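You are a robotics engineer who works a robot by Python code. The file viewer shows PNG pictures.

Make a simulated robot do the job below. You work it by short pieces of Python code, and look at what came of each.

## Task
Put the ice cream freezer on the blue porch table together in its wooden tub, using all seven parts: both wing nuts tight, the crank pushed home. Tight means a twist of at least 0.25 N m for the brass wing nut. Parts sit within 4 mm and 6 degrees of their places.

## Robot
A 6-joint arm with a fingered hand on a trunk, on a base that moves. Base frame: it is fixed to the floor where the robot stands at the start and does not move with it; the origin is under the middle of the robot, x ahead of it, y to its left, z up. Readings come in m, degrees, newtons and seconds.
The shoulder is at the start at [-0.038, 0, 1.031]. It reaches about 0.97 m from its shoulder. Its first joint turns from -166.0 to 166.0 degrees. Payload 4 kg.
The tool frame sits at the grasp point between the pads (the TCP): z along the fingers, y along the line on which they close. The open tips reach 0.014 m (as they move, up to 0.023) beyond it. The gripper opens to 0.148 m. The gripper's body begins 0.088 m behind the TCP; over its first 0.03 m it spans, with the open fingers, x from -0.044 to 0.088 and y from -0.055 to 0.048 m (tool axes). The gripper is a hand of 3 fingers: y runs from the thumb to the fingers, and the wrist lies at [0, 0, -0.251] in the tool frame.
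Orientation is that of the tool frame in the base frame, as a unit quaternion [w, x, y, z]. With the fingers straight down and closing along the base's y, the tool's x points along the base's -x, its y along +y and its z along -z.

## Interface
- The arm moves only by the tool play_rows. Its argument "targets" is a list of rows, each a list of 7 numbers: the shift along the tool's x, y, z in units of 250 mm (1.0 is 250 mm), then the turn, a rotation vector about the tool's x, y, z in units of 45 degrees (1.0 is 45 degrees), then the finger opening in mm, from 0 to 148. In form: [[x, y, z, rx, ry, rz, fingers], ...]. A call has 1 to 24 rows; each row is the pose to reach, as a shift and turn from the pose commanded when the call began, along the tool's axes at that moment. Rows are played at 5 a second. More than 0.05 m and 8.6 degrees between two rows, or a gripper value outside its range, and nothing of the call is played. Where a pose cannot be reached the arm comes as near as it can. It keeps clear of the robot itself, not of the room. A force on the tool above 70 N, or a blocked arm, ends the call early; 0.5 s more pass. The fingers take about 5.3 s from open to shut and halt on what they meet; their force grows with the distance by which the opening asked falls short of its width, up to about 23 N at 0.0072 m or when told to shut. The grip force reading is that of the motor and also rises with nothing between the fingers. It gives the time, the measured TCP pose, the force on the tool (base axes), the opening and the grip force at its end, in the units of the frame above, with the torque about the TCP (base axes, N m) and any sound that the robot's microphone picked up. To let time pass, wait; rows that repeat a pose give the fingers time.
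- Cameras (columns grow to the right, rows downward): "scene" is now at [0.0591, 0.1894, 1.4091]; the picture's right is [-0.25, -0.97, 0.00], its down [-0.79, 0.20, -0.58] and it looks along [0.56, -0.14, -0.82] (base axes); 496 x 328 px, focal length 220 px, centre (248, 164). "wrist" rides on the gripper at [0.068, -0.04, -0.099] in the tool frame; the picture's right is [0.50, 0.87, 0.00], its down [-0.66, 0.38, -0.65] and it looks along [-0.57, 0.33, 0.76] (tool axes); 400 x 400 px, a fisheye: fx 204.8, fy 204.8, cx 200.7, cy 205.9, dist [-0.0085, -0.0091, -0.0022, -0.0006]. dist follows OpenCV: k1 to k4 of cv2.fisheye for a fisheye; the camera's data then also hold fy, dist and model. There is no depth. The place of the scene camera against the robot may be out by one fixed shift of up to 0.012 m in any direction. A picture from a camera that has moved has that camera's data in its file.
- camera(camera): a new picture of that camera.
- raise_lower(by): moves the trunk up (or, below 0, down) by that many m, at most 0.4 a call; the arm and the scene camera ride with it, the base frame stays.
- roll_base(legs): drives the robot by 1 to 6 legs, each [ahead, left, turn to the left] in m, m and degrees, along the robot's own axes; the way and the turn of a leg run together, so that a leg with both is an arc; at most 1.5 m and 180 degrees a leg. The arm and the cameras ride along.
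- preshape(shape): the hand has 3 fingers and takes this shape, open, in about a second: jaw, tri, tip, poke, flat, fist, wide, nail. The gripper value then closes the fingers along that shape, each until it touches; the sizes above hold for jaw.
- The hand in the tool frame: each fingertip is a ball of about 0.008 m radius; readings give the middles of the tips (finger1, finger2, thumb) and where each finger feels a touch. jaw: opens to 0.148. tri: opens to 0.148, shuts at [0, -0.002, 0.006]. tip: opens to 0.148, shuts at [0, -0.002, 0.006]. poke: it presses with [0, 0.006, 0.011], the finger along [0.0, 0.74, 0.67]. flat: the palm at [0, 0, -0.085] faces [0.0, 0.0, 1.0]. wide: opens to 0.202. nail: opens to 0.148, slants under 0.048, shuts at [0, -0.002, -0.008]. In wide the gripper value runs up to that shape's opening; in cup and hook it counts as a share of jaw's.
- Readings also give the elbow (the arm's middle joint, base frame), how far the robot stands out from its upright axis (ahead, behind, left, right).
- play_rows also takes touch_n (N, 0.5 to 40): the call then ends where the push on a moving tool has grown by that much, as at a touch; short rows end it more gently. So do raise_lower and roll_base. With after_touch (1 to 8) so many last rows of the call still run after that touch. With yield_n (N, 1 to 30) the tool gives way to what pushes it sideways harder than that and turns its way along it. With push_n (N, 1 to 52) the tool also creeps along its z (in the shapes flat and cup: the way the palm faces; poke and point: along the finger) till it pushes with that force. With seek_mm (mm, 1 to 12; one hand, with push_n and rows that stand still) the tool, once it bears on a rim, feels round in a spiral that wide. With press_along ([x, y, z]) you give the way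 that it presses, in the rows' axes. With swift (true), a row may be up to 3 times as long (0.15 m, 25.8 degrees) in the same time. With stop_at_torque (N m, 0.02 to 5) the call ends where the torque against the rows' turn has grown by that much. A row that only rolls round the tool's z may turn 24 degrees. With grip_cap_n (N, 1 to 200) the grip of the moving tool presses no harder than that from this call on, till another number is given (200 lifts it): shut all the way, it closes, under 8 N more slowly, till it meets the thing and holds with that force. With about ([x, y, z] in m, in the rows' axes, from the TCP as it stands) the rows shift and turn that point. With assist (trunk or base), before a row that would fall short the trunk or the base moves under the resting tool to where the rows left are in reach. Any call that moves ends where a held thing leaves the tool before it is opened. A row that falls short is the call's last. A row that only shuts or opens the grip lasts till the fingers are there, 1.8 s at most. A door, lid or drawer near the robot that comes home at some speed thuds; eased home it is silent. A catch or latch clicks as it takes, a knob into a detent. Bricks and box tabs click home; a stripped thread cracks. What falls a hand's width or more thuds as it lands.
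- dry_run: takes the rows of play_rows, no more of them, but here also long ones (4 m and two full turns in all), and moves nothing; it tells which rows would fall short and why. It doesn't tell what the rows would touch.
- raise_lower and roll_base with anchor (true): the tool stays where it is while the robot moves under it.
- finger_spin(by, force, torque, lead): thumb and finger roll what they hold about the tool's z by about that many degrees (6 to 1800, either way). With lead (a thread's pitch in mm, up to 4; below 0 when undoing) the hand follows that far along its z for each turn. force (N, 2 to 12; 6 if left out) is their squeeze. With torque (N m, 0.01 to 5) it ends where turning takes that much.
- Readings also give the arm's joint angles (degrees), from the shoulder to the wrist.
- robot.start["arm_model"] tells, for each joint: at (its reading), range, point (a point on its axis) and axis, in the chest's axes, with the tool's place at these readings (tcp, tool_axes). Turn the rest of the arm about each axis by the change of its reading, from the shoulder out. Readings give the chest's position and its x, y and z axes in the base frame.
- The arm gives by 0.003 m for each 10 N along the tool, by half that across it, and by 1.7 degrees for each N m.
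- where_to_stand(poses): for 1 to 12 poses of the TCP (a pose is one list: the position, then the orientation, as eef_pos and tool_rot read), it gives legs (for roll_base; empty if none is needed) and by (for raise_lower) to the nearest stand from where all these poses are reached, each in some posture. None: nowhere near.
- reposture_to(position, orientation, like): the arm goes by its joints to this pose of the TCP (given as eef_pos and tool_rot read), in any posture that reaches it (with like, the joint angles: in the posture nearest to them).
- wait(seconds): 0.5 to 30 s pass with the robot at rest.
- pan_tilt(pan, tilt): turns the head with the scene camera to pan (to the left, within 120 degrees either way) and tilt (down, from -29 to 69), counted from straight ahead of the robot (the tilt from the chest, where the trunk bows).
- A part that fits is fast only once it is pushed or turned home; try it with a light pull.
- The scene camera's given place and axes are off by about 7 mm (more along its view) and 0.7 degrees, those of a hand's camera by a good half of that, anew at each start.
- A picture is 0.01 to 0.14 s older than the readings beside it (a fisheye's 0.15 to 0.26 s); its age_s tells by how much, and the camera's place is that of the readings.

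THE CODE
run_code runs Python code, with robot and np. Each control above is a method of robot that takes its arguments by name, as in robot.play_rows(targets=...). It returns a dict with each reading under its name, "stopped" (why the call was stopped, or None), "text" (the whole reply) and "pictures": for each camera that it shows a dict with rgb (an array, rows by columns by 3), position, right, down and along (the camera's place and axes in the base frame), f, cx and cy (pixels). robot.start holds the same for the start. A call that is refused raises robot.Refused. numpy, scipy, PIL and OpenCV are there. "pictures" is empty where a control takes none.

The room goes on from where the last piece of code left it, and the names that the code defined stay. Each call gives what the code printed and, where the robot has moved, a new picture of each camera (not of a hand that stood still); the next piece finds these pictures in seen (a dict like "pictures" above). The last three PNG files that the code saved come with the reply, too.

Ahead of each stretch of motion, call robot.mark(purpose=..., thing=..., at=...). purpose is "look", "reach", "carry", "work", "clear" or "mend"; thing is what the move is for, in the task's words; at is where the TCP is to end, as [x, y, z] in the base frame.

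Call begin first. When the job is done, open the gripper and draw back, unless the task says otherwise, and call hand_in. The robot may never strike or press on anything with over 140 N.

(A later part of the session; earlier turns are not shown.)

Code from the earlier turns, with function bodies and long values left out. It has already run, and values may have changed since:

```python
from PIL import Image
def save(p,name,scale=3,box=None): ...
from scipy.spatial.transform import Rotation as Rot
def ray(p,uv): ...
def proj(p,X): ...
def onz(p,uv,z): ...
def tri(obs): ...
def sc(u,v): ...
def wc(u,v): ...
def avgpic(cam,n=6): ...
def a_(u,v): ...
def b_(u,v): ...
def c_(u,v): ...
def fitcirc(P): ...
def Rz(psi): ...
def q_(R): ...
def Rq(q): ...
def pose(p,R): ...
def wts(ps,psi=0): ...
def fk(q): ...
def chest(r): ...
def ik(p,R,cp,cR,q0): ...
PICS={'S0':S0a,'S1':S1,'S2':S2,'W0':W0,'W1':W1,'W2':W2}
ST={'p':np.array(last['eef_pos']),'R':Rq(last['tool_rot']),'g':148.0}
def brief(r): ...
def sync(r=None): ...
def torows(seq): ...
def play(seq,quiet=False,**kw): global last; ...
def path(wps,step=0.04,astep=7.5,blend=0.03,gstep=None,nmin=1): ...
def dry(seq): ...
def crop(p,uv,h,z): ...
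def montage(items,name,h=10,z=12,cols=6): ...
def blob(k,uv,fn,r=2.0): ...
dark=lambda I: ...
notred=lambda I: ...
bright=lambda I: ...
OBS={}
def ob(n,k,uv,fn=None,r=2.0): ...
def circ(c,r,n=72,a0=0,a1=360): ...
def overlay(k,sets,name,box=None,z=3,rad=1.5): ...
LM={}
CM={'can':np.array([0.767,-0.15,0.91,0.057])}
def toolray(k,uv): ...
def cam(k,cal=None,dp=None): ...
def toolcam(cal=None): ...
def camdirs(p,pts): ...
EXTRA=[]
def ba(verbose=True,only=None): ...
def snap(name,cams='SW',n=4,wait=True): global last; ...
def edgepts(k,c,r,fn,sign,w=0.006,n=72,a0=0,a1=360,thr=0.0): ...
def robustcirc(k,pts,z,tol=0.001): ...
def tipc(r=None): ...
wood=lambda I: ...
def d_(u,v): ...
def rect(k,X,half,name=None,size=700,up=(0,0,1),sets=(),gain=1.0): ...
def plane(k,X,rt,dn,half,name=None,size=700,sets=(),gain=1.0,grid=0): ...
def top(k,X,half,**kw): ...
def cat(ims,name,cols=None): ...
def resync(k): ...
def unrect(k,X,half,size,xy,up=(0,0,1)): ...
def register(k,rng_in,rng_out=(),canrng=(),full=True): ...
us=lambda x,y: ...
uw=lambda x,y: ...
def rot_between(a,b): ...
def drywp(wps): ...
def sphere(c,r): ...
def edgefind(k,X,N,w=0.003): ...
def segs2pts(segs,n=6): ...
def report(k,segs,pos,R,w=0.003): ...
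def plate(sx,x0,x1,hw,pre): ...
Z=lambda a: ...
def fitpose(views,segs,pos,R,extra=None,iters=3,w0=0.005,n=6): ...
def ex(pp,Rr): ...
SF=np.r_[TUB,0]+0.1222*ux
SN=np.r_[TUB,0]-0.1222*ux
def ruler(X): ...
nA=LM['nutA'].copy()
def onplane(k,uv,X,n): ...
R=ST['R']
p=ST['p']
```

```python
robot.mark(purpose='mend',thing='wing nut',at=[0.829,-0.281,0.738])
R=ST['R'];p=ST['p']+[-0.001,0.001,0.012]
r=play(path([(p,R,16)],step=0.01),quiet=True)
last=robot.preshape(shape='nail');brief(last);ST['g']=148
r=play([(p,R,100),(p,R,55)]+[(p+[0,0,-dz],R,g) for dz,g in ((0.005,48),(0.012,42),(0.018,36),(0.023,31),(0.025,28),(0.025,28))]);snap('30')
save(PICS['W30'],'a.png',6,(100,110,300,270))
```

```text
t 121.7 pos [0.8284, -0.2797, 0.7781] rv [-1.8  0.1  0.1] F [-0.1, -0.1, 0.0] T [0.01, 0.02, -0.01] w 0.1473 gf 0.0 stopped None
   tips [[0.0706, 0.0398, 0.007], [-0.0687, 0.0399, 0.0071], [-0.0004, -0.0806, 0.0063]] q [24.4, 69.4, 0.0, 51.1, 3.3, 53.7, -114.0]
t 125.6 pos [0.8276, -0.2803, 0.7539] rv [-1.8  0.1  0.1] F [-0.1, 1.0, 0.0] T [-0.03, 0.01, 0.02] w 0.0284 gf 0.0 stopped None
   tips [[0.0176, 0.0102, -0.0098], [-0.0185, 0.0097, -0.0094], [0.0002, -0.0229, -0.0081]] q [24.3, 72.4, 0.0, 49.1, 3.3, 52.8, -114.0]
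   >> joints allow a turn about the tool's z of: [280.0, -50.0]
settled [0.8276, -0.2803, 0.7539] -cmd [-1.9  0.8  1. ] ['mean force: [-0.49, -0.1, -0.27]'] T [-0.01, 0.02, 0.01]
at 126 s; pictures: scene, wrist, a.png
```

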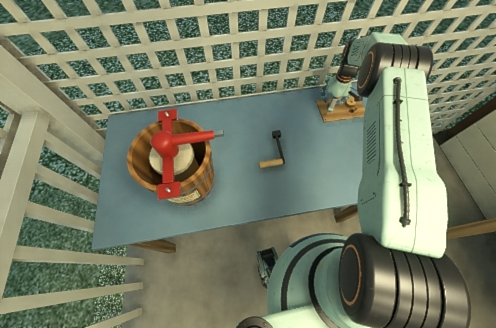

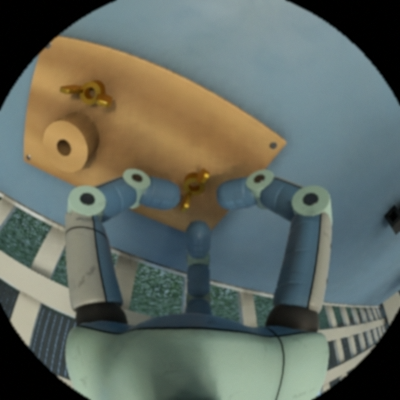

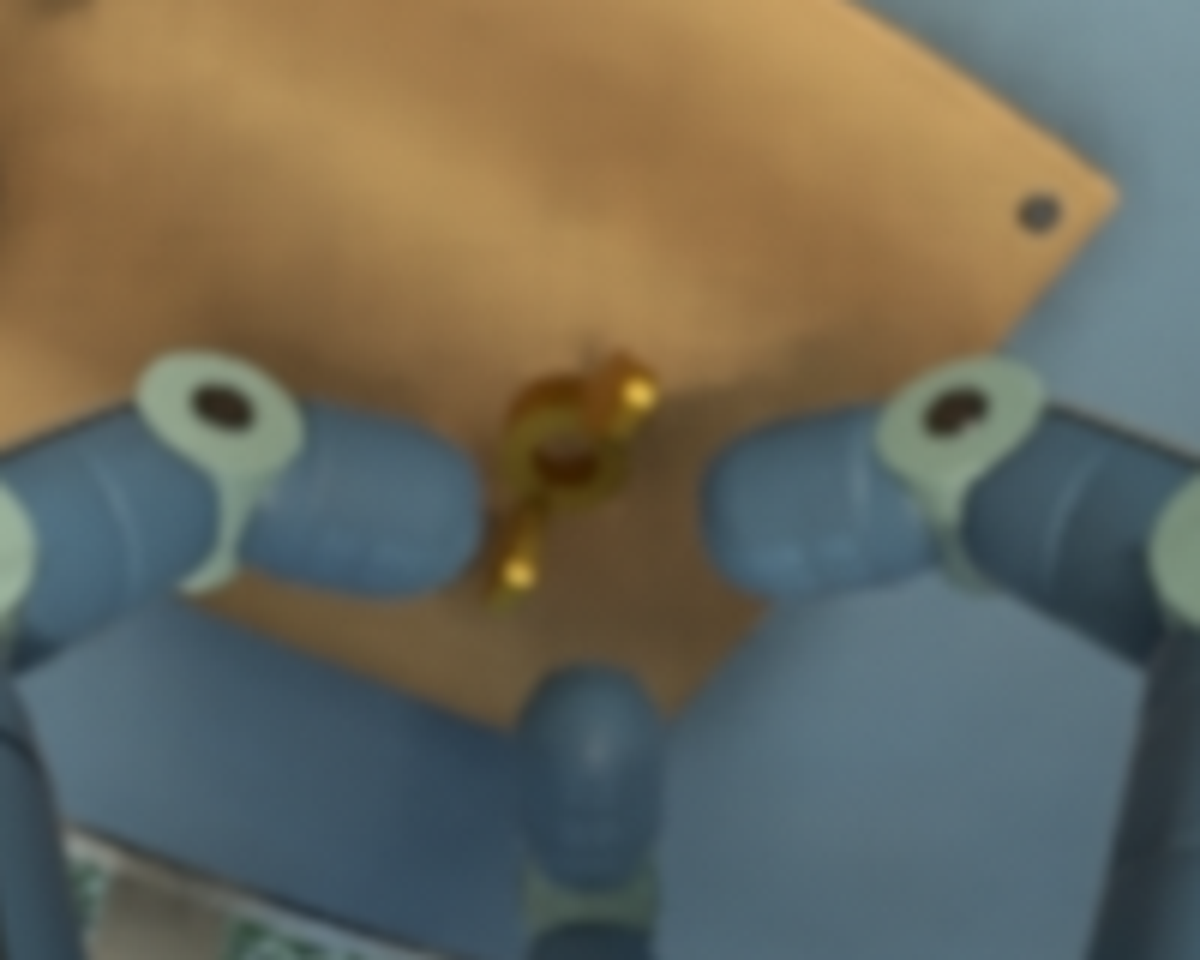

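```python
resync('W30')
u6=lambda x,y:(100+x/6,110+y/6)
def nutpose(k,c,a,b,z):
    C=onz(cam(k),c,z);A=onz(cam(k),a,z+0.011);B=onz(cam(k),b,z+0.011);v=B-A
    return C,np.degrees(np.arctan2(v[1],v[0]))
print(nutpose('W26',wc(592,526.5),wc(627,496),wc(571,585),0.736))
print(nutpose('W27',(140+444/8,130+497/8),(140+558/8,130+412/8),(140+378/8,130+663/8),0.736))
C,ya=nutpose('W30',u6(565,455),u6(636,395),u6(519,573),0.736);print(C,ya)
R=ST['R'];p=np.r_[C[:2],0.733]+R.apply((0,0.0022,0))
r=play(path([(p+[0,0,0.012],R,30),(p,R,30)],step=0.007,blend=0),touch_n=3)
if not r['stopped']:
    r=play([(p,R,30)]*5,push_n=3)
snap('31')
save(PICS['W31'],'a.png',8,(140,140,260,260))
```

```text
resync [-1.7  0.9  1.2]
(array([ 0.8281, -0.2837,  0.736 ]), np.float64(0.28935527721011245))
(array([ 0.8289, -0.284 ,  0.736 ]), np.float64(-1.6575066602705553))
[ 0.8296 -0.2836  0.736 ] -0.3977530306757249
t 127.5 pos [0.8306, -0.2832, 0.7306] rv [-1.8  0.1  0.1] F [-1.0, 0.6, 0.2] T [0.0, 0.03, -0.02] w 0.03 gf 0.0 stopped None
   tips [[0.02, 0.0117, -0.0083], [-0.0186, 0.0121, -0.0081], [0.0003, -0.0226, -0.0077]] q [24.3, 76.2, 0.0, 44.8, 3.3, 53.3, -113.9]
   >> joints allow a turn about the tool's z of: [280.0, -50.0]
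t 129.0 pos [0.831, -0.2813, 0.7257] rv [-1.8  0.1  0. ] F [-0.4, 1.0, 4.9] T [-0.01, -0.01, 0.01] w 0.0308 gf 0.0 stopped None
   tips [[0.0203, 0.0121, -0.008], [-0.0188, 0.0114, -0.0081], [0.0, -0.0225, -0.0089]] q [24.3, 76.9, 0.0, 44.2, 3.3, 53.2, -113.9]
   >> mean force: [-0.15, -0.15, 1.41]
   >> touch: [[0.0169, 0.0097, -0.0004], [-0.0166, 0.0092, -0.001], [-0.0002, -0.0233, -0.0012]]
   >> joints allow a turn about the tool's z of: [280.0, -50.0]
settled [0.831, -0.2814, 0.7261] -cmd [ 0.  -0.1  0.4] ['mean force: [-0.45, -0.09, 4.63]', 'touch: [[0.0167, 0.0096, 0.0004], [-0.0173, 0.0077, -0.0006], [0.0004, -0.0223, 0.0]]'] T [-0.02, -0.02, 0.0]
at 130 s; pictures: scene, wrist, a.png
```

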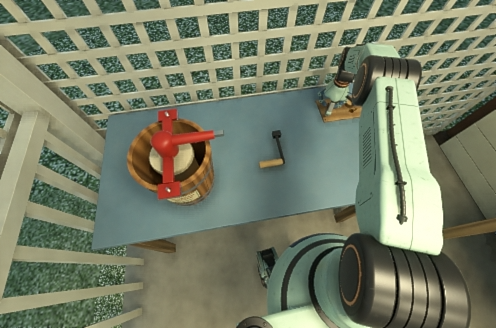

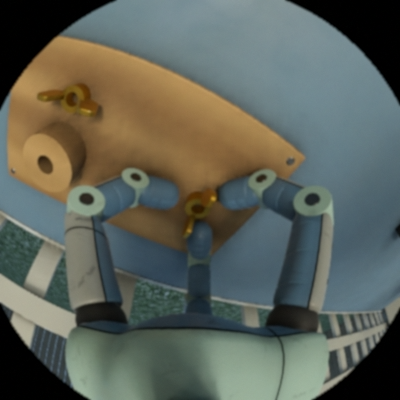

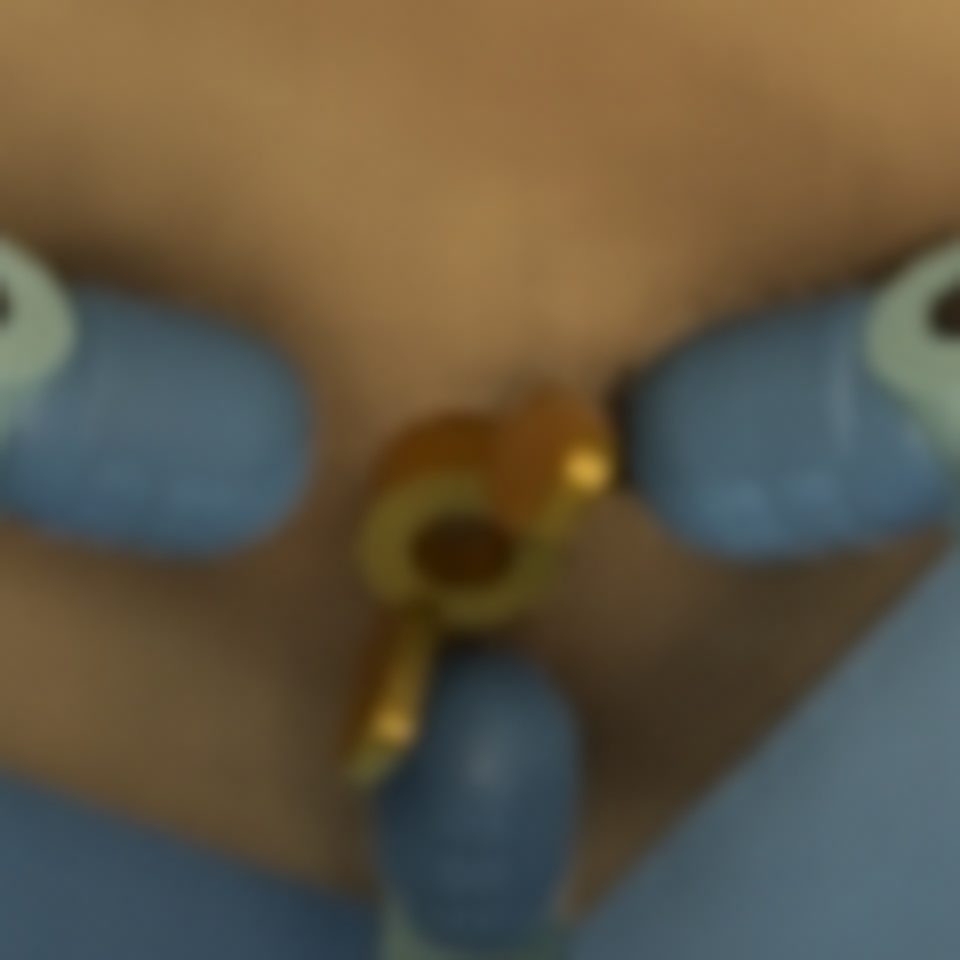

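```python
R=ST['R'];p=ST['p']
r=play([(p,R,0)]*4,push_n=3,grip_cap_n=5);snap('32')
save(PICS['W32'],'a.png',8,(140,140,260,260))
```

```text
t 131.5 pos [0.8309, -0.2813, 0.7256] rv [-1.8  0.1  0. ] F [0.2, 0.1, 2.3] T [-0.02, 0.01, -0.01] w 0.0136 gf 5.0 stopped None
   tips [[0.012, 0.0076, -0.0089], [-0.0104, 0.0054, -0.0092], [-0.0005, -0.0156, -0.0093]] q [24.3, 76.8, 0.0, 44.3, 3.3, 53.2, -113.9]
   >> mean force: [0.26, -0.21, 2.29]
   >> touch: [[0.0093, 0.0038, -0.0073], [-0.0074, 0.0034, -0.0082], [0.0009, -0.0105, -0.0066]]
   >> joints allow a turn about the tool's z of: [280.0, -50.0]
settled [0.8309, -0.2813, 0.7256] -cmd [0. 0. 0.] ['mean force: [0.13, -0.28, 2.36]', 'touch: [[0.0091, 0.004, -0.0077], [-0.0071, 0.0043, -0.0074], [0.0013, -0.0116, -0.0068]]'] T [0.0, 0.01, -0.02]
at 132 s; pictures: scene, wrist, a.png
```

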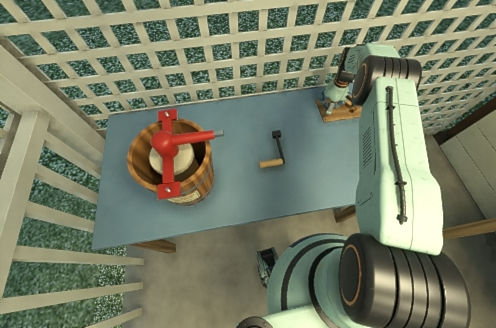

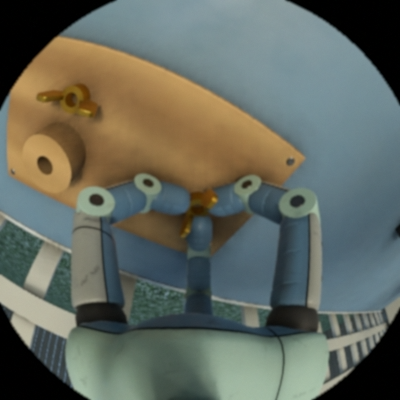

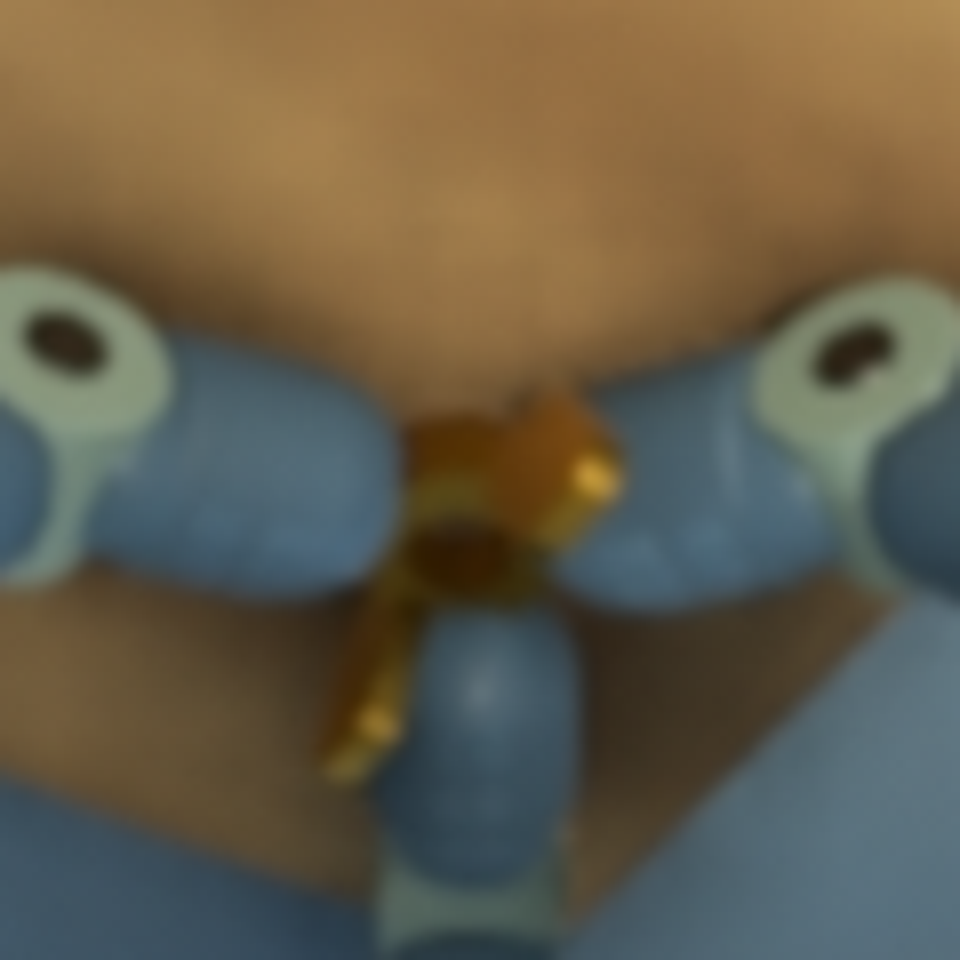

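```python
robot.mark(purpose='carry',thing='wing nut',at=[0.496,0.3576,0.97])
R=ST['R'];p=ST['p']
r=play([(p+[0,0,dz],R,0) for dz in (0.006,0.014,0.022,0.03)]);snap('33')
def zoomW(ks,name,box=(160,165,240,245),sz=600): cat([Image.fromarray(PICS[k]['rgb']).crop(box).resize((sz,sz),Image.BICUBIC) for k in ks],name)
zoomW(['W32','W33'],'a.png')
```

```text
t 133.2 pos [0.8313, -0.2815, 0.7556] rv [-1.8  0.1  0. ] F [0.7, -0.4, -0.5] T [0.0, -0.02, 0.01] w 0.0131 gf 5.2 stopped None
   tips [[0.0118, 0.0068, -0.0083], [-0.0111, 0.0066, -0.0087], [-0.0005, -0.0156, -0.0093]] q [24.3, 72.9, 0.0, 47.6, 3.3, 53.8, -113.9]
   >> touch: [[0.0077, 0.0032, -0.0085], [-0.0066, 0.0034, -0.0086], [0.0009, -0.0087, -0.0094]]
   >> joints allow a turn about the tool's z of: [280.0, -50.0]
settled [0.8313, -0.2816, 0.7553] -cmd [ 0.4 -0.3 -0.3] ['mean force: [-0.29, -0.16, -0.51]', 'touch: [[0.0089, 0.0023, -0.0085], [-0.0068, 0.0017, -0.009], [0.001, -0.0095, -0.0082]]'] T [0.0, -0.03, 0.01]
at 134 s; pictures: scene, wrist, a.png
```

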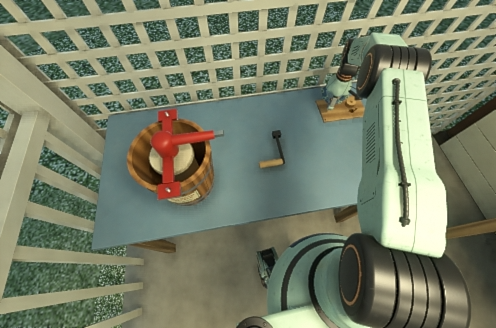

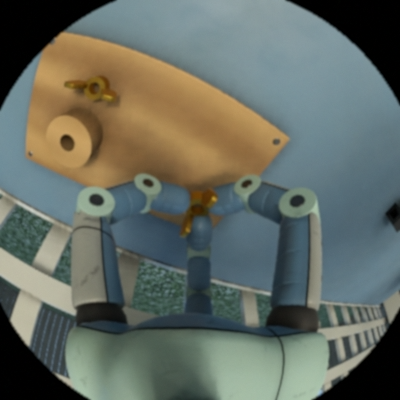

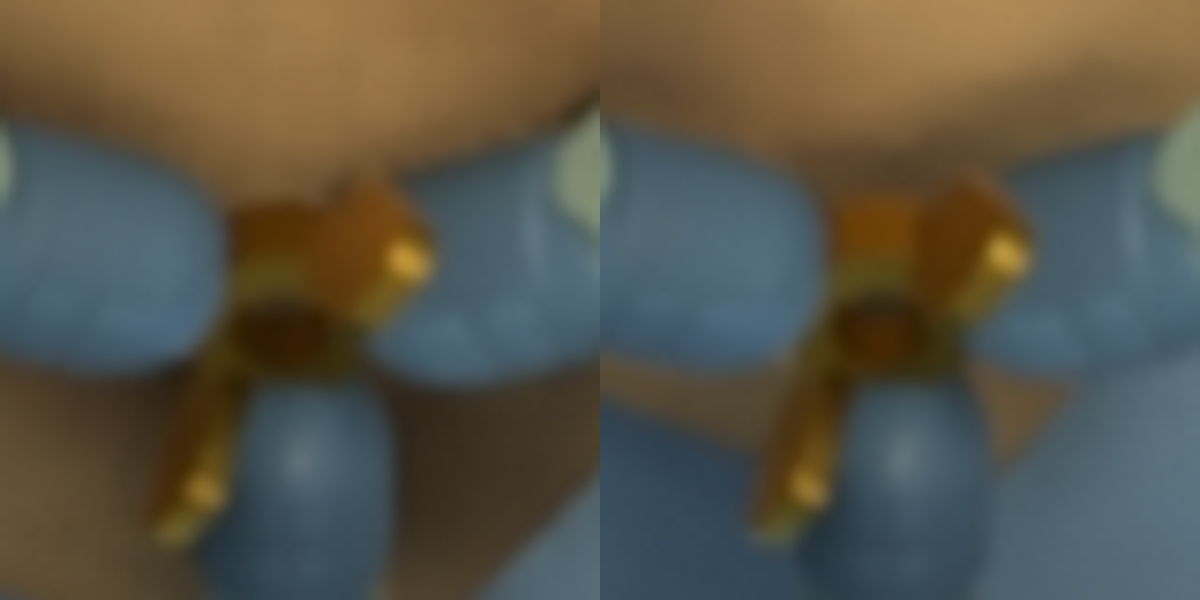

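```python
def intool(uv,z):
    tc=toolcam();d=ray(tc,uv);return tc['position']+d*(z-tc['position'][2])/d[2]
for z in (-0.0085,-0.0095,-0.0105): print(intool((160+281/7.5,165+332/7.5),z))
print(tipc(),fitcirc(last['touch']))
nt=np.array([0.001,-0.0017,0]);R=Rz(124);t_=SN-R.apply(nt)
seq=path([((0.80,-0.24,0.84),Rz(10)),((0.56,0.10,1.05),Rz(80)),(t_+[0,0,1.045],R),(t_+[0,0,0.989],R)],blend=0.015,step=0.036)
d=dry(seq)
if 'every row' in d['text']:
    r=play(seq);snap('34')
    sets=[circ(SN+[0,0,0.971],0.004,12),circ(CM['tubin'][:3],0.1043)]
    overlay('W34',sets,'a.png');zoomW(['W33','W34'],'b.png');rect('S34',SN+[0,0,0.98],0.06,'c.png',sets=sets)
```

```text
[-0.0003 -0.001  -0.0085]
[ 0.0005 -0.0014 -0.0095]
[ 0.0013 -0.0019 -0.0105]
(array([ 0.0008, -0.0011,  0.    ]), np.float64(0.013540595741986721)) (array([ 0.0012, -0.0011]), np.float64(0.008434191801681822), np.float64(1.4163957869901233e-18))
dry: every row is in reach
fingertips at the last pose, as now bent (base frame): [[0.495, 0.344, 0.997], [0.483, 0.363, 0.998], [0.507, 0.366, 0.997]]
t 140.1 pos [0.4943, 0.3569, 0.9887] rv [123.5   0.1   0.2] F [-0.3, 0.6, -0.1] T [0.02, 0.01, 0.02] w 0.013 gf 4.8 stopped None
   tips [[0.0118, 0.0068, -0.0083], [-0.0105, 0.0062, -0.008], [0.0002, -0.0146, -0.0083]] q [-53.1, 20.9, 0.0, 112.7, -7.2, 42.8, -155.2]
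   >> touch: [[0.0085, 0.0021, -0.0082], [-0.007, 0.0019, -0.0077], [0.0013, -0.0096, -0.0073]]
   >> joints allow a turn about the tool's z of: [320.0, -10.0]
settled [0.4945, 0.3571, 0.9889] -cmd [ 0.5 -0.4 -0.1] ['mean force: [-0.06, -0.66, -0.53]', 'touch: [[0.0089, 0.0016, -0.0072], [-0.0078, 0.0021, -0.0082], [0.0012, -0.0099, -0.0081]]'] T [0.0, 0.02, 0.04]
at 141 s; pictures: scene, wrist, a.png, b.png, c.png
```

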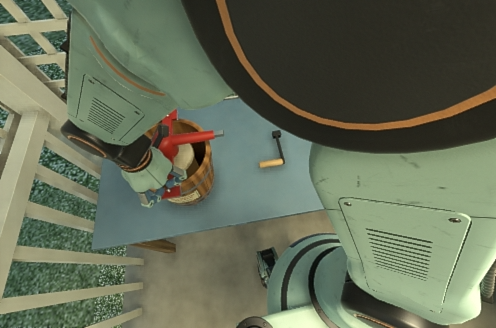

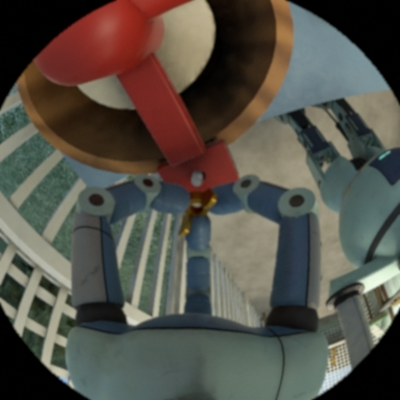

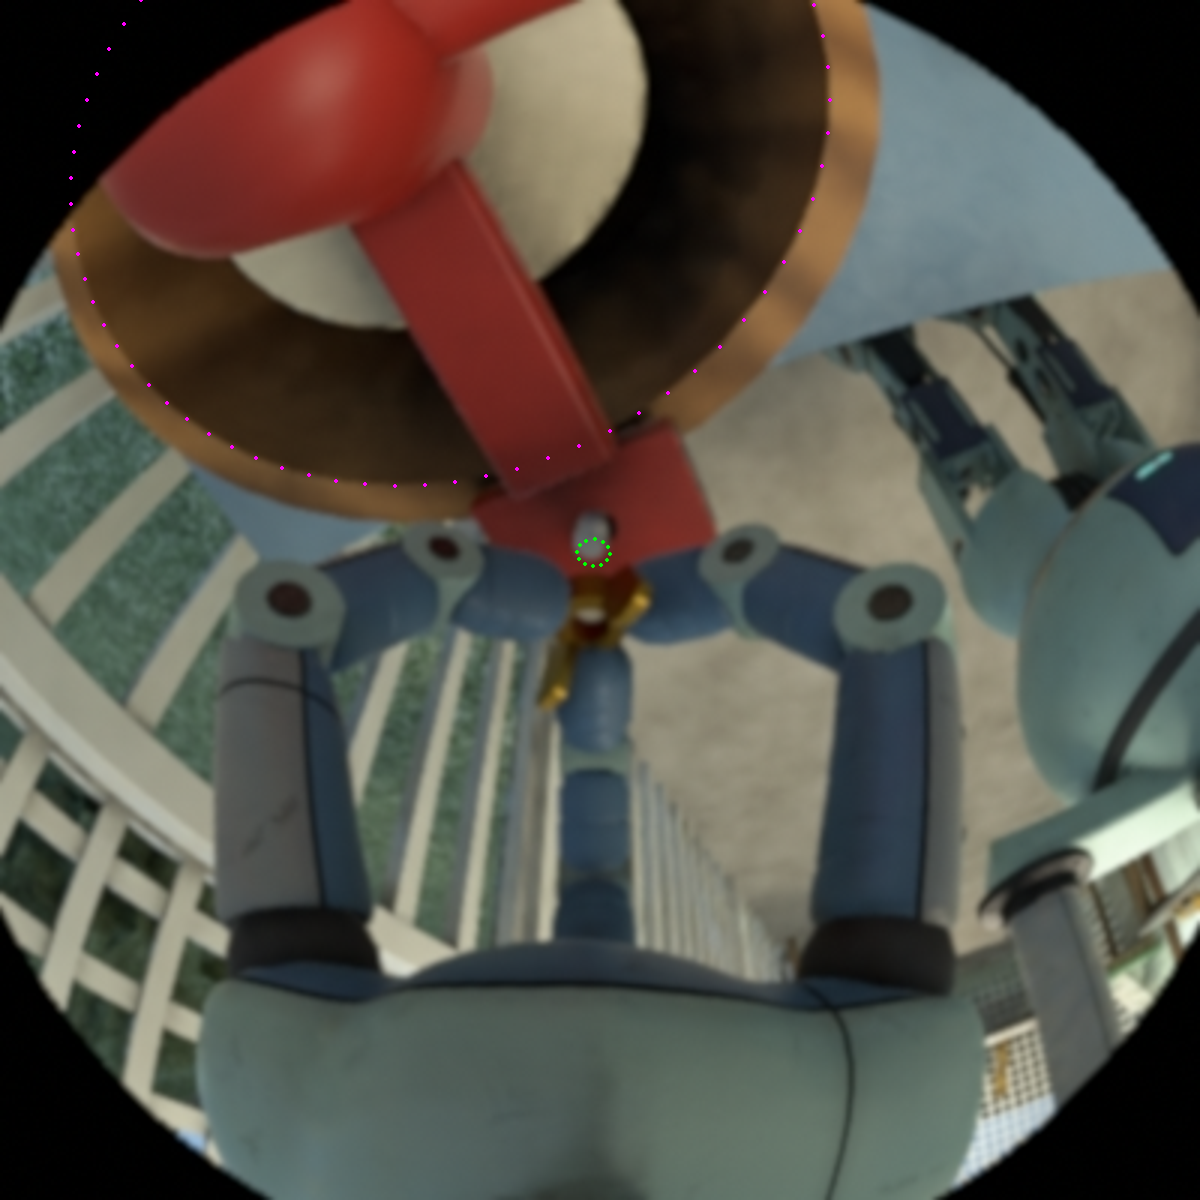

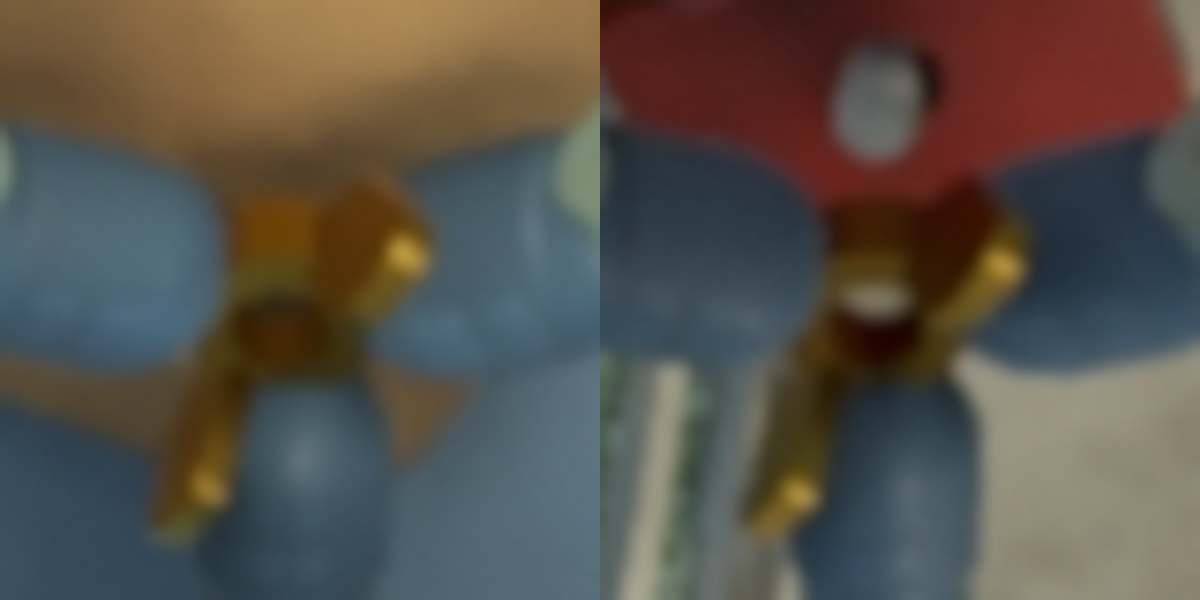

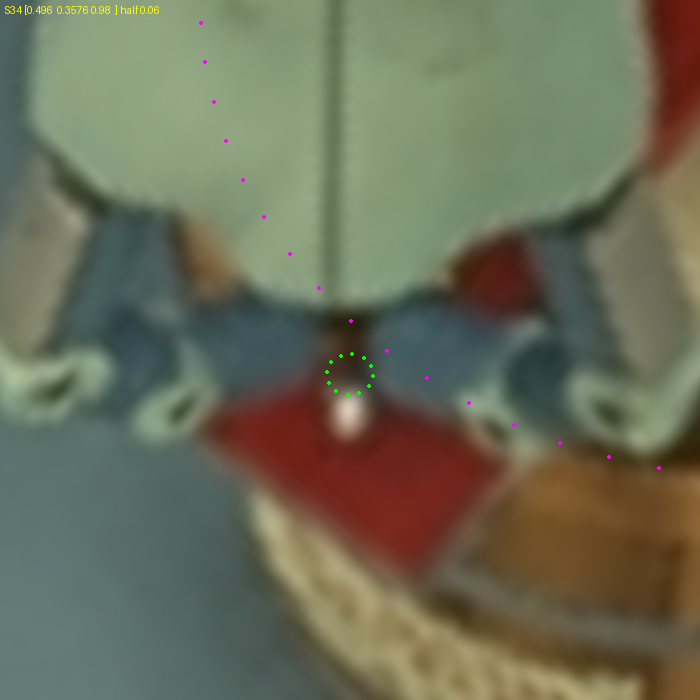

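```python
register('W34',[(85,160),(202,275)],[(85,135),(210,275)]);register('W19',[(110,158),(202,325)],[(110,158),(202,325)])
zw=lambda x,y:(160+x/7.5,165+y/7.5)
def untop(k,X,half,size,xy): return proj(cam(k),np.array(X)+(xy[0]/size*2-1)*half*np.array([0,-1,0])+(xy[1]/size*2-1)*half*np.array([-1,0,0]))
for k,uv in dict(W34=zw(277,125),W19=wc(1048,229),W9=wc(930,208),W15=uw(1176,92)).items(): ob('topN',k,uv)
ob('topF','W25',untop('W25',SF+[0,0,0.972],0.02,450,(218,230)));ob('topF','W9',wc(426,699));ob('topF','W15',uw(272,1086));ob('topF','S26',(110+450/8,85+222/8))
EXTRA.append(lambda V:np.r_[(V['topN'][2]-V['topF'][2])/0.0003,((V['topN']+V['topF'])[:2]/2-V['tubin'][:2])/0.0003])
ba(only=['tubin','topN','topF']);resync('W34')
montage([(k,uv,n) for n in ['topN','topF'] for k,uv in OBS[n].items()],'a.png',h=14,z=12,cols=4)
print(ST['p']+PICS['W34']['R'].apply(nt),[onz(cam('W34'),zw(277,322),ST['p'][2]+z) for z in (0.008,0.009,0.01)])
```

```text
W34 in (array([0.6183, 0.3534]), np.float64(0.10407059431403878), np.float64(0.000179835828149202)) 27
W34 out (array([0.6184, 0.3531]), np.float64(0.11708099300215544), np.float64(0.00031818735853817327)) 21
W19 in (array([0.6191, 0.3548]), np.float64(0.10535715698499501), np.float64(0.00033914677007804617)) 33
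W19 out (array([0.6191, 0.3547]), np.float64(0.11837300228411106), np.float64(0.0002239303314555512)) 33
S [-2.3  5.8 11.2] [-0.24  0.04  0.  ] sd [1.5 1.3 0.9] [0.11 0.1  0.08]
W [  1.5  -1.2 -10.7] [ 0.35 -0.19 -0.16] sd [0.4 0.7 0.8] [0.08 0.08 0.08]
topN [0.4956 0.3584 0.9676] [0.5 0.5 1.4] W34(0.1,0.2) W19(-0.8,0.1) W9(0.1,-0.1) W15(0.5,-0.0)
topF [0.7407 0.3485 0.9676] [0.7 0.5 1.4] W25(0.0,0.2) W9(-0.4,0.6) W15(0.5,-0.1) S26(0.3,0.2)
tubin [0.6181 0.3534 0.9468 0.1043] [0.3 0.3 1.2 0.2] S0(m0.0,s0.1) S1(m-0.0,s0.2) S2(m-0.0,s0.1) W7(m-0.1,s0.1) W8(m0.0,s0.4) W9(m0.1,s0.2) W12(m-0.0,s0.2) W13(m0.0,s0.2) W15(m-0.0,s0.2) W18(m0.0,s0.1) S16(m-0.0,s0.1) W22(m-0.0,s0.2) S22(m-0.1,s0.2) W23(m0.0,s0.2) W25(m-0.1,s0.2) W34(m-0.0,s0.2) W19(m0.1,s0.4)
['S0(-0.1,0.2)', 'S0(-0.0,0.5)', 'S2(-0.1,-0.2)', 'S2(0.3,-0.7)', 'S3(-0.3,0.3)', 'S3(-0.3,-0.7)', 'T(-0.2,2.1)', 'T(1.0,-2.1)', 'T(1.6,2.3)']
resync [ 0.1 -0.5  0.6]
[0.4961 0.3571 0.9896] [array([0.4955, 0.3578, 0.9976]), array([0.4962, 0.3574, 0.9986]), array([0.497 , 0.357 , 0.9996])]
at 141 s; pictures: a.png
```

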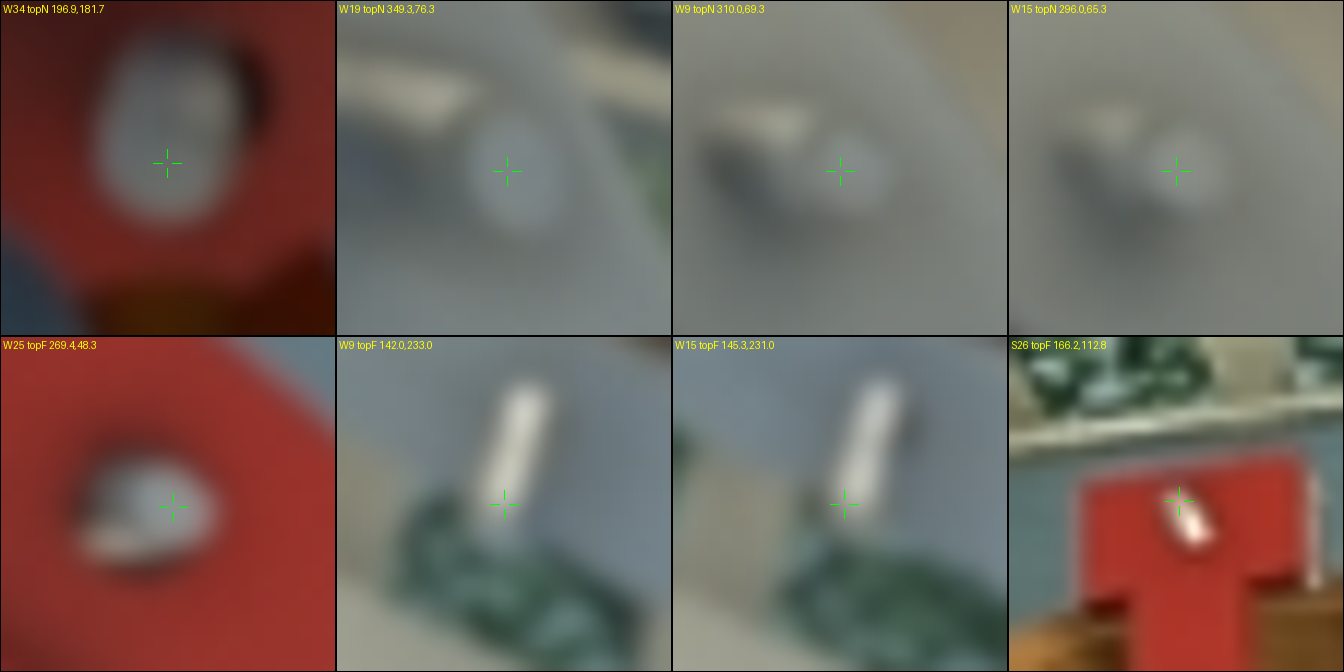

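```python
print('arm top',tri([(cam('W34'),wc(511,497)),(cam('S26'),(110+421/8,85+783/8))]),tri([(cam('W34'),wc(612,457)),(cam('S26'),(110+505/8,85+775/8))]))
SN=np.r_[LM['topN'][:2],0];SF=np.r_[LM['topF'][:2],0]
R=ST['R'];p=ST['p']+[-0.0005,0.0011,0]
seq=[(np.r_[p[:2],z],R,0) for z in (0.985,0.98,0.976,0.973,0.971,0.9695,0.968,0.9665,0.965,0.9635,0.962,0.9605)]
r=play(seq,touch_n=2.2);snap('35');zoomW(['W34','W35'],'a.png')
```

```text
arm top (array([0.5162, 0.3694, 0.9662]), [array([ 0.4, -0.2]), array([-0.1, -0. ])]) (array([0.5142, 0.3432, 0.9645]), [array([ 0.3, -0.2]), array([-0.1,  0. ])])
t 143.1 pos [0.4943, 0.359, 0.9646] rv [123.5   0.1   0.2] F [-1.2, -3.0, -2.7] T [0.03, 0.02, -0.01] w 0.0125 gf 6.3 stopped stopped in row 10: the force on the tool changed by as much as was asked; the commanded pose now lies on the row's line, as far along as the tool got
   tips [[0.0118, 0.0068, -0.0083], [-0.0105, 0.0062, -0.008], [0.0002, -0.0146, -0.0083]] q [-53.0, 23.5, 0.0, 113.3, -7.7, 39.5, -154.7]
   >> touch: [[0.0087, 0.0027, -0.0079], [-0.0079, 0.0009, -0.0083], [0.0016, -0.0095, -0.0081]]
   >> joints allow a turn about the tool's z of: [320.0, -10.0]
   >> stopped in row 10: the force on the tool changed by as much as was asked; the commanded pose now lies on the row's line, as far along as the tool got
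settled [0.4946, 0.3574, 0.967] -cmd [ 0.3 -1.6  2.4] ['mean force: [-0.24, -1.9, -1.1]', 'touch: [[0.009, 0.0031, -0.008], [-0.0082, 0.0001, -0.0085], [0.0019, -0.0095, -0.0078]]'] T [0.03, 0.02, -0.04]
at 144 s; pictures: scene, wrist, a.png
```

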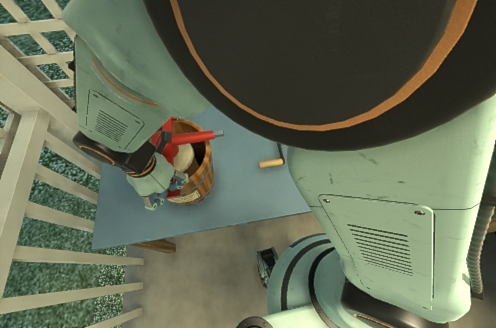

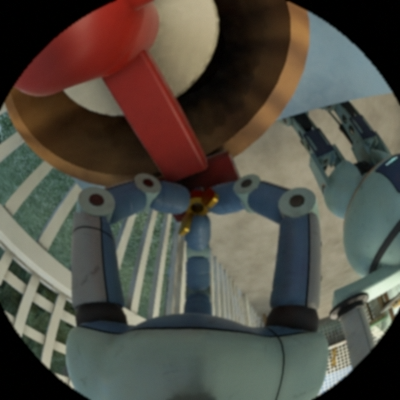

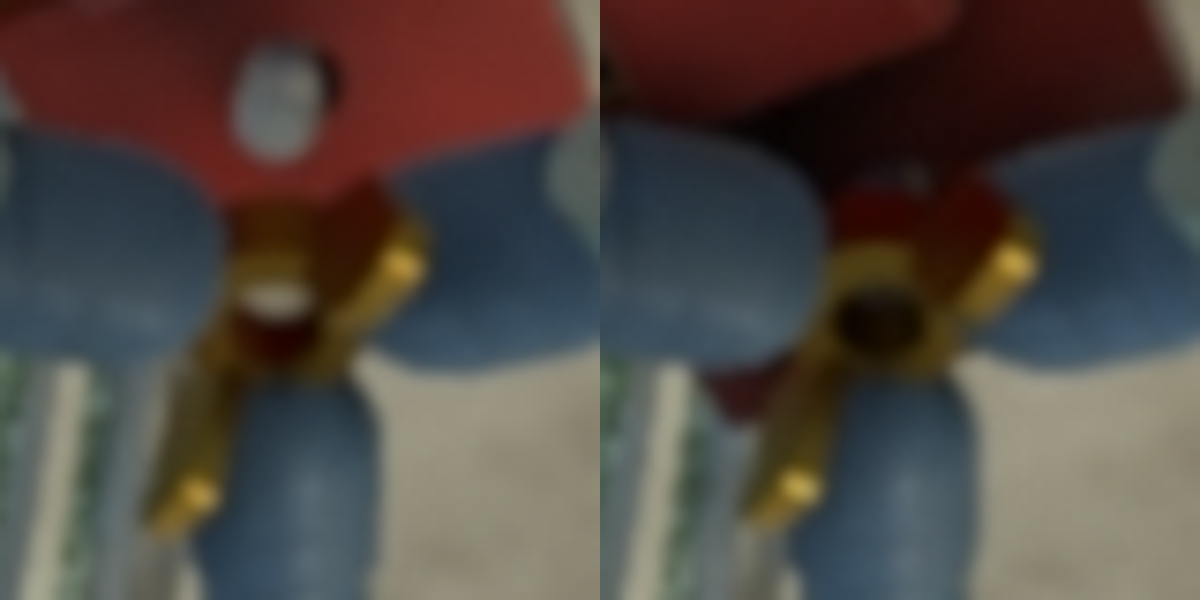

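```python
robot.mark(purpose='work',thing='wing nut',at=[0.4956,0.3584,0.965])
ST['p']=np.array([0.4944,0.3582,0.966]);R=ST['R']
axis=ST['p']+R.apply(nt)+[0,-0.0004,0]
def turnseq(axis,R,angs,zs,g,nt_=None):
    nt_=nt if nt_ is None else nt_
    out=[]
    for i,(a,dz) in enumerate(zip(angs,zs)):
        Ri=R*Rot.from_rotvec([0,0,a],degrees=True)
        out.append((np.array(axis)+[0,0,dz]-Ri.apply(nt_),Ri,g if np.isscalar(g) else g[i]))
    return out
angs=[0,6,16,30,45,60,75,90,105,115,120];zs=[-0.0007-0.0005*a/120 for a in angs]
try:
    r=play(turnseq(axis,R,angs,zs,0),stop_at_torque=0.12);snap('36');zoomW(['W35','W36'],'a.png')
except robot.Refused as e: print(e)
```

```text
t 146.3 pos [0.4954, 0.3594, 0.9657] rv [ 3.9  0.  -0. ] F [0.6, -0.6, -1.8] T [0.02, 0.02, 0.04] w 0.0134 gf 5.0 stopped None
   tips [[0.0119, 0.006, -0.0086], [-0.0115, 0.0064, -0.0079], [-0.0003, -0.0159, -0.0076]] q [-53.0, 23.8, 0.0, 112.7, -8.0, 39.9, -34.7]
   >> touch: [[0.0076, 0.003, -0.0077], [-0.0099, 0.0003, -0.008], [-0.0007, -0.01, -0.0068]]
   >> joints allow a turn about the tool's z of: [200.0, -130.0]
settled [0.4954, 0.3593, 0.9657] -cmd [-1.9 -0.4  0.9] ['mean force: [0.53, -1.08, -1.89]', 'touch: [[0.007, 0.0035, -0.0066], [-0.0101, 0.0013, -0.0082], [0.0002, -0.0109, -0.007]]'] T [0.03, 0.03, 0.04]
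at 147 s; pictures: scene, wrist, a.png
```

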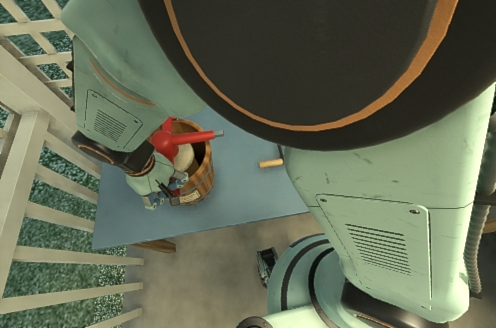

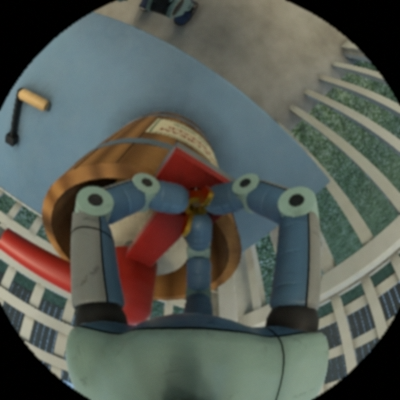

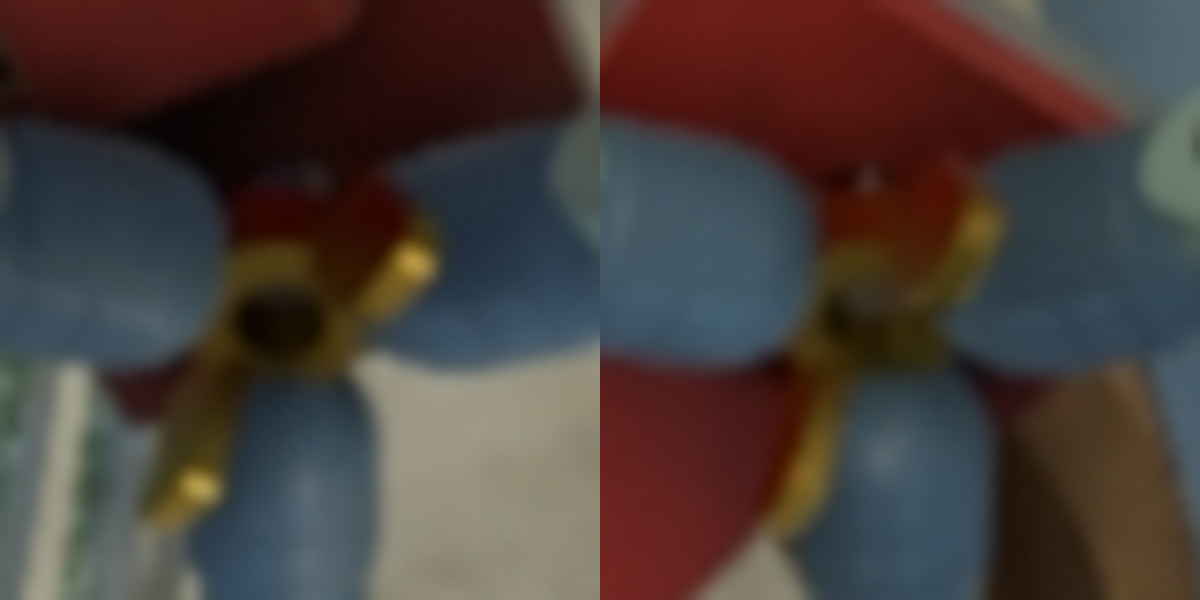

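```python
R=ST['R'];axis=ST['p']+R.apply(nt)+[0.0001,-0.0002,0]
angs=[8,24,44,64,84,104,124,144,164,182,195,200];zs=[-0.0006*a/200 for a in angs]
r=play(turnseq(axis,R,angs,zs,0),stop_at_torque=0.14);snap('37');zoomW(['W36','W37'],'a.png')
rect('S37',SN+[0,0,0.97],0.05,'b.png')
```

```text
t 149.5 pos [0.4949, 0.3569, 0.9639] rv [163.8  -0.3   0.2] F [0.1, -1.2, -1.1] T [0.03, -0.05, 0.02] w 0.0131 gf 4.7 stopped None
   tips [[0.0118, 0.0081, -0.0097], [-0.0115, 0.0064, -0.0079], [-0.0008, -0.0149, -0.0093]] q [-52.9, 23.5, 0.0, 113.5, -8.2, 39.1, 165.5]
   >> touch: [[0.0084, 0.0042, -0.0085], [-0.0099, 0.0011, -0.0079], [0.0007, -0.0089, -0.0079]]
   >> joints allow a turn about the tool's z of: [0.0, -330.0]
settled [0.4949, 0.3568, 0.9638] -cmd [-0.1  0.4 -0.4] ['mean force: [-0.34, -1.32, -0.41]', 'touch: [[0.0076, 0.0035, -0.0079], [-0.0087, 0.002, -0.008], [0.0012, -0.0093, -0.0077]]'] T [-0.02, 0.0, 0.06]
at 150 s; pictures: scene, wrist, a.png, b.png
```

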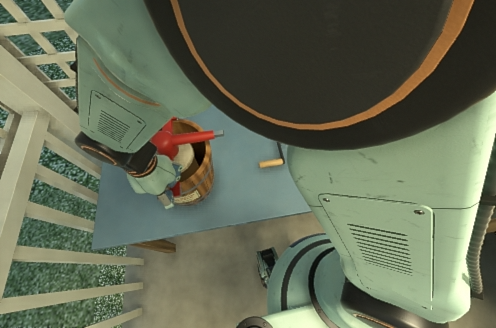

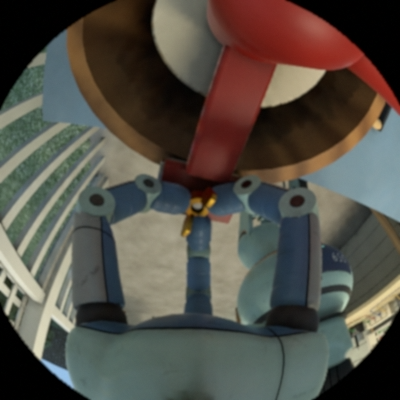

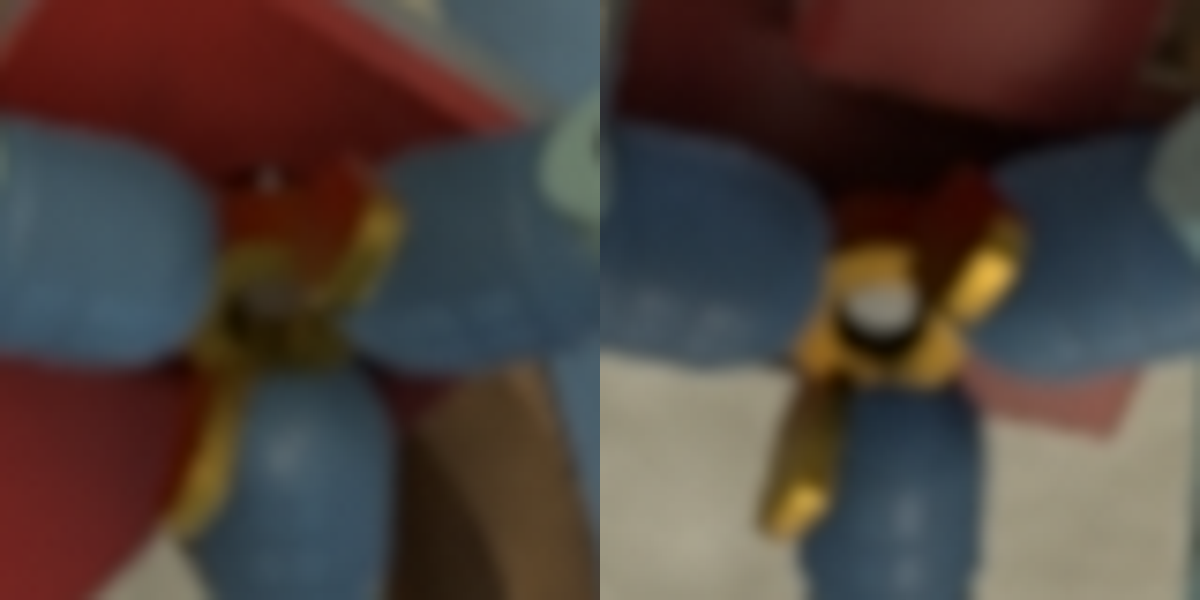

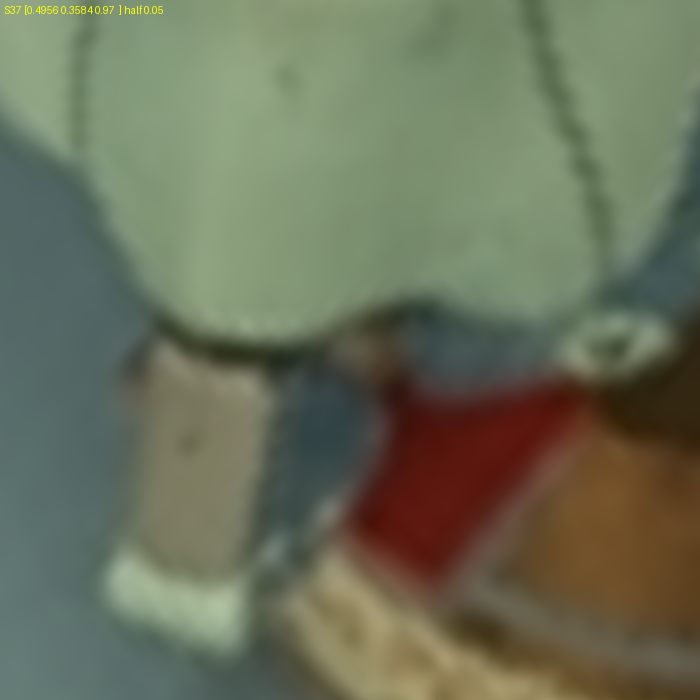

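```python
R=ST['R'];axis=ST['p']+R.apply(nt)+[0,-0.0002,0];print(axis)
nt=np.array([0.0006,-0.001,0])
r=play(turnseq(axis,R,[0,0,0],[0,0.002,0.004],[22,32,42]));snap('38');zoomW(['W37','W38'],'a.png',(140,145,260,265),720)
```

```text
[0.4965 0.3575 0.9642]
t 151.7 pos [0.4963, 0.3579, 0.9679] rv [163.9  -0.1   0.1] F [0.1, 0.5, 0.4] T [0.0, -0.03, 0.01] w 0.0409 gf 0.0 stopped None
   tips [[0.0248, 0.0147, -0.0073], [-0.0249, 0.0149, -0.0082], [0.0003, -0.0301, -0.0083]] q [-52.9, 23.1, 0.0, 113.3, -8.0, 39.8, 165.2]
   >> joints allow a turn about the tool's z of: [0.0, -330.0]
settled [0.4964, 0.358, 0.9678] -cmd [ 0.8  1.3 -0.4] ['mean force: [-0.04, -0.14, 0.08]'] T [-0.02, 0.02, -0.02]
at 152 s; pictures: scene, wrist, a.png
```

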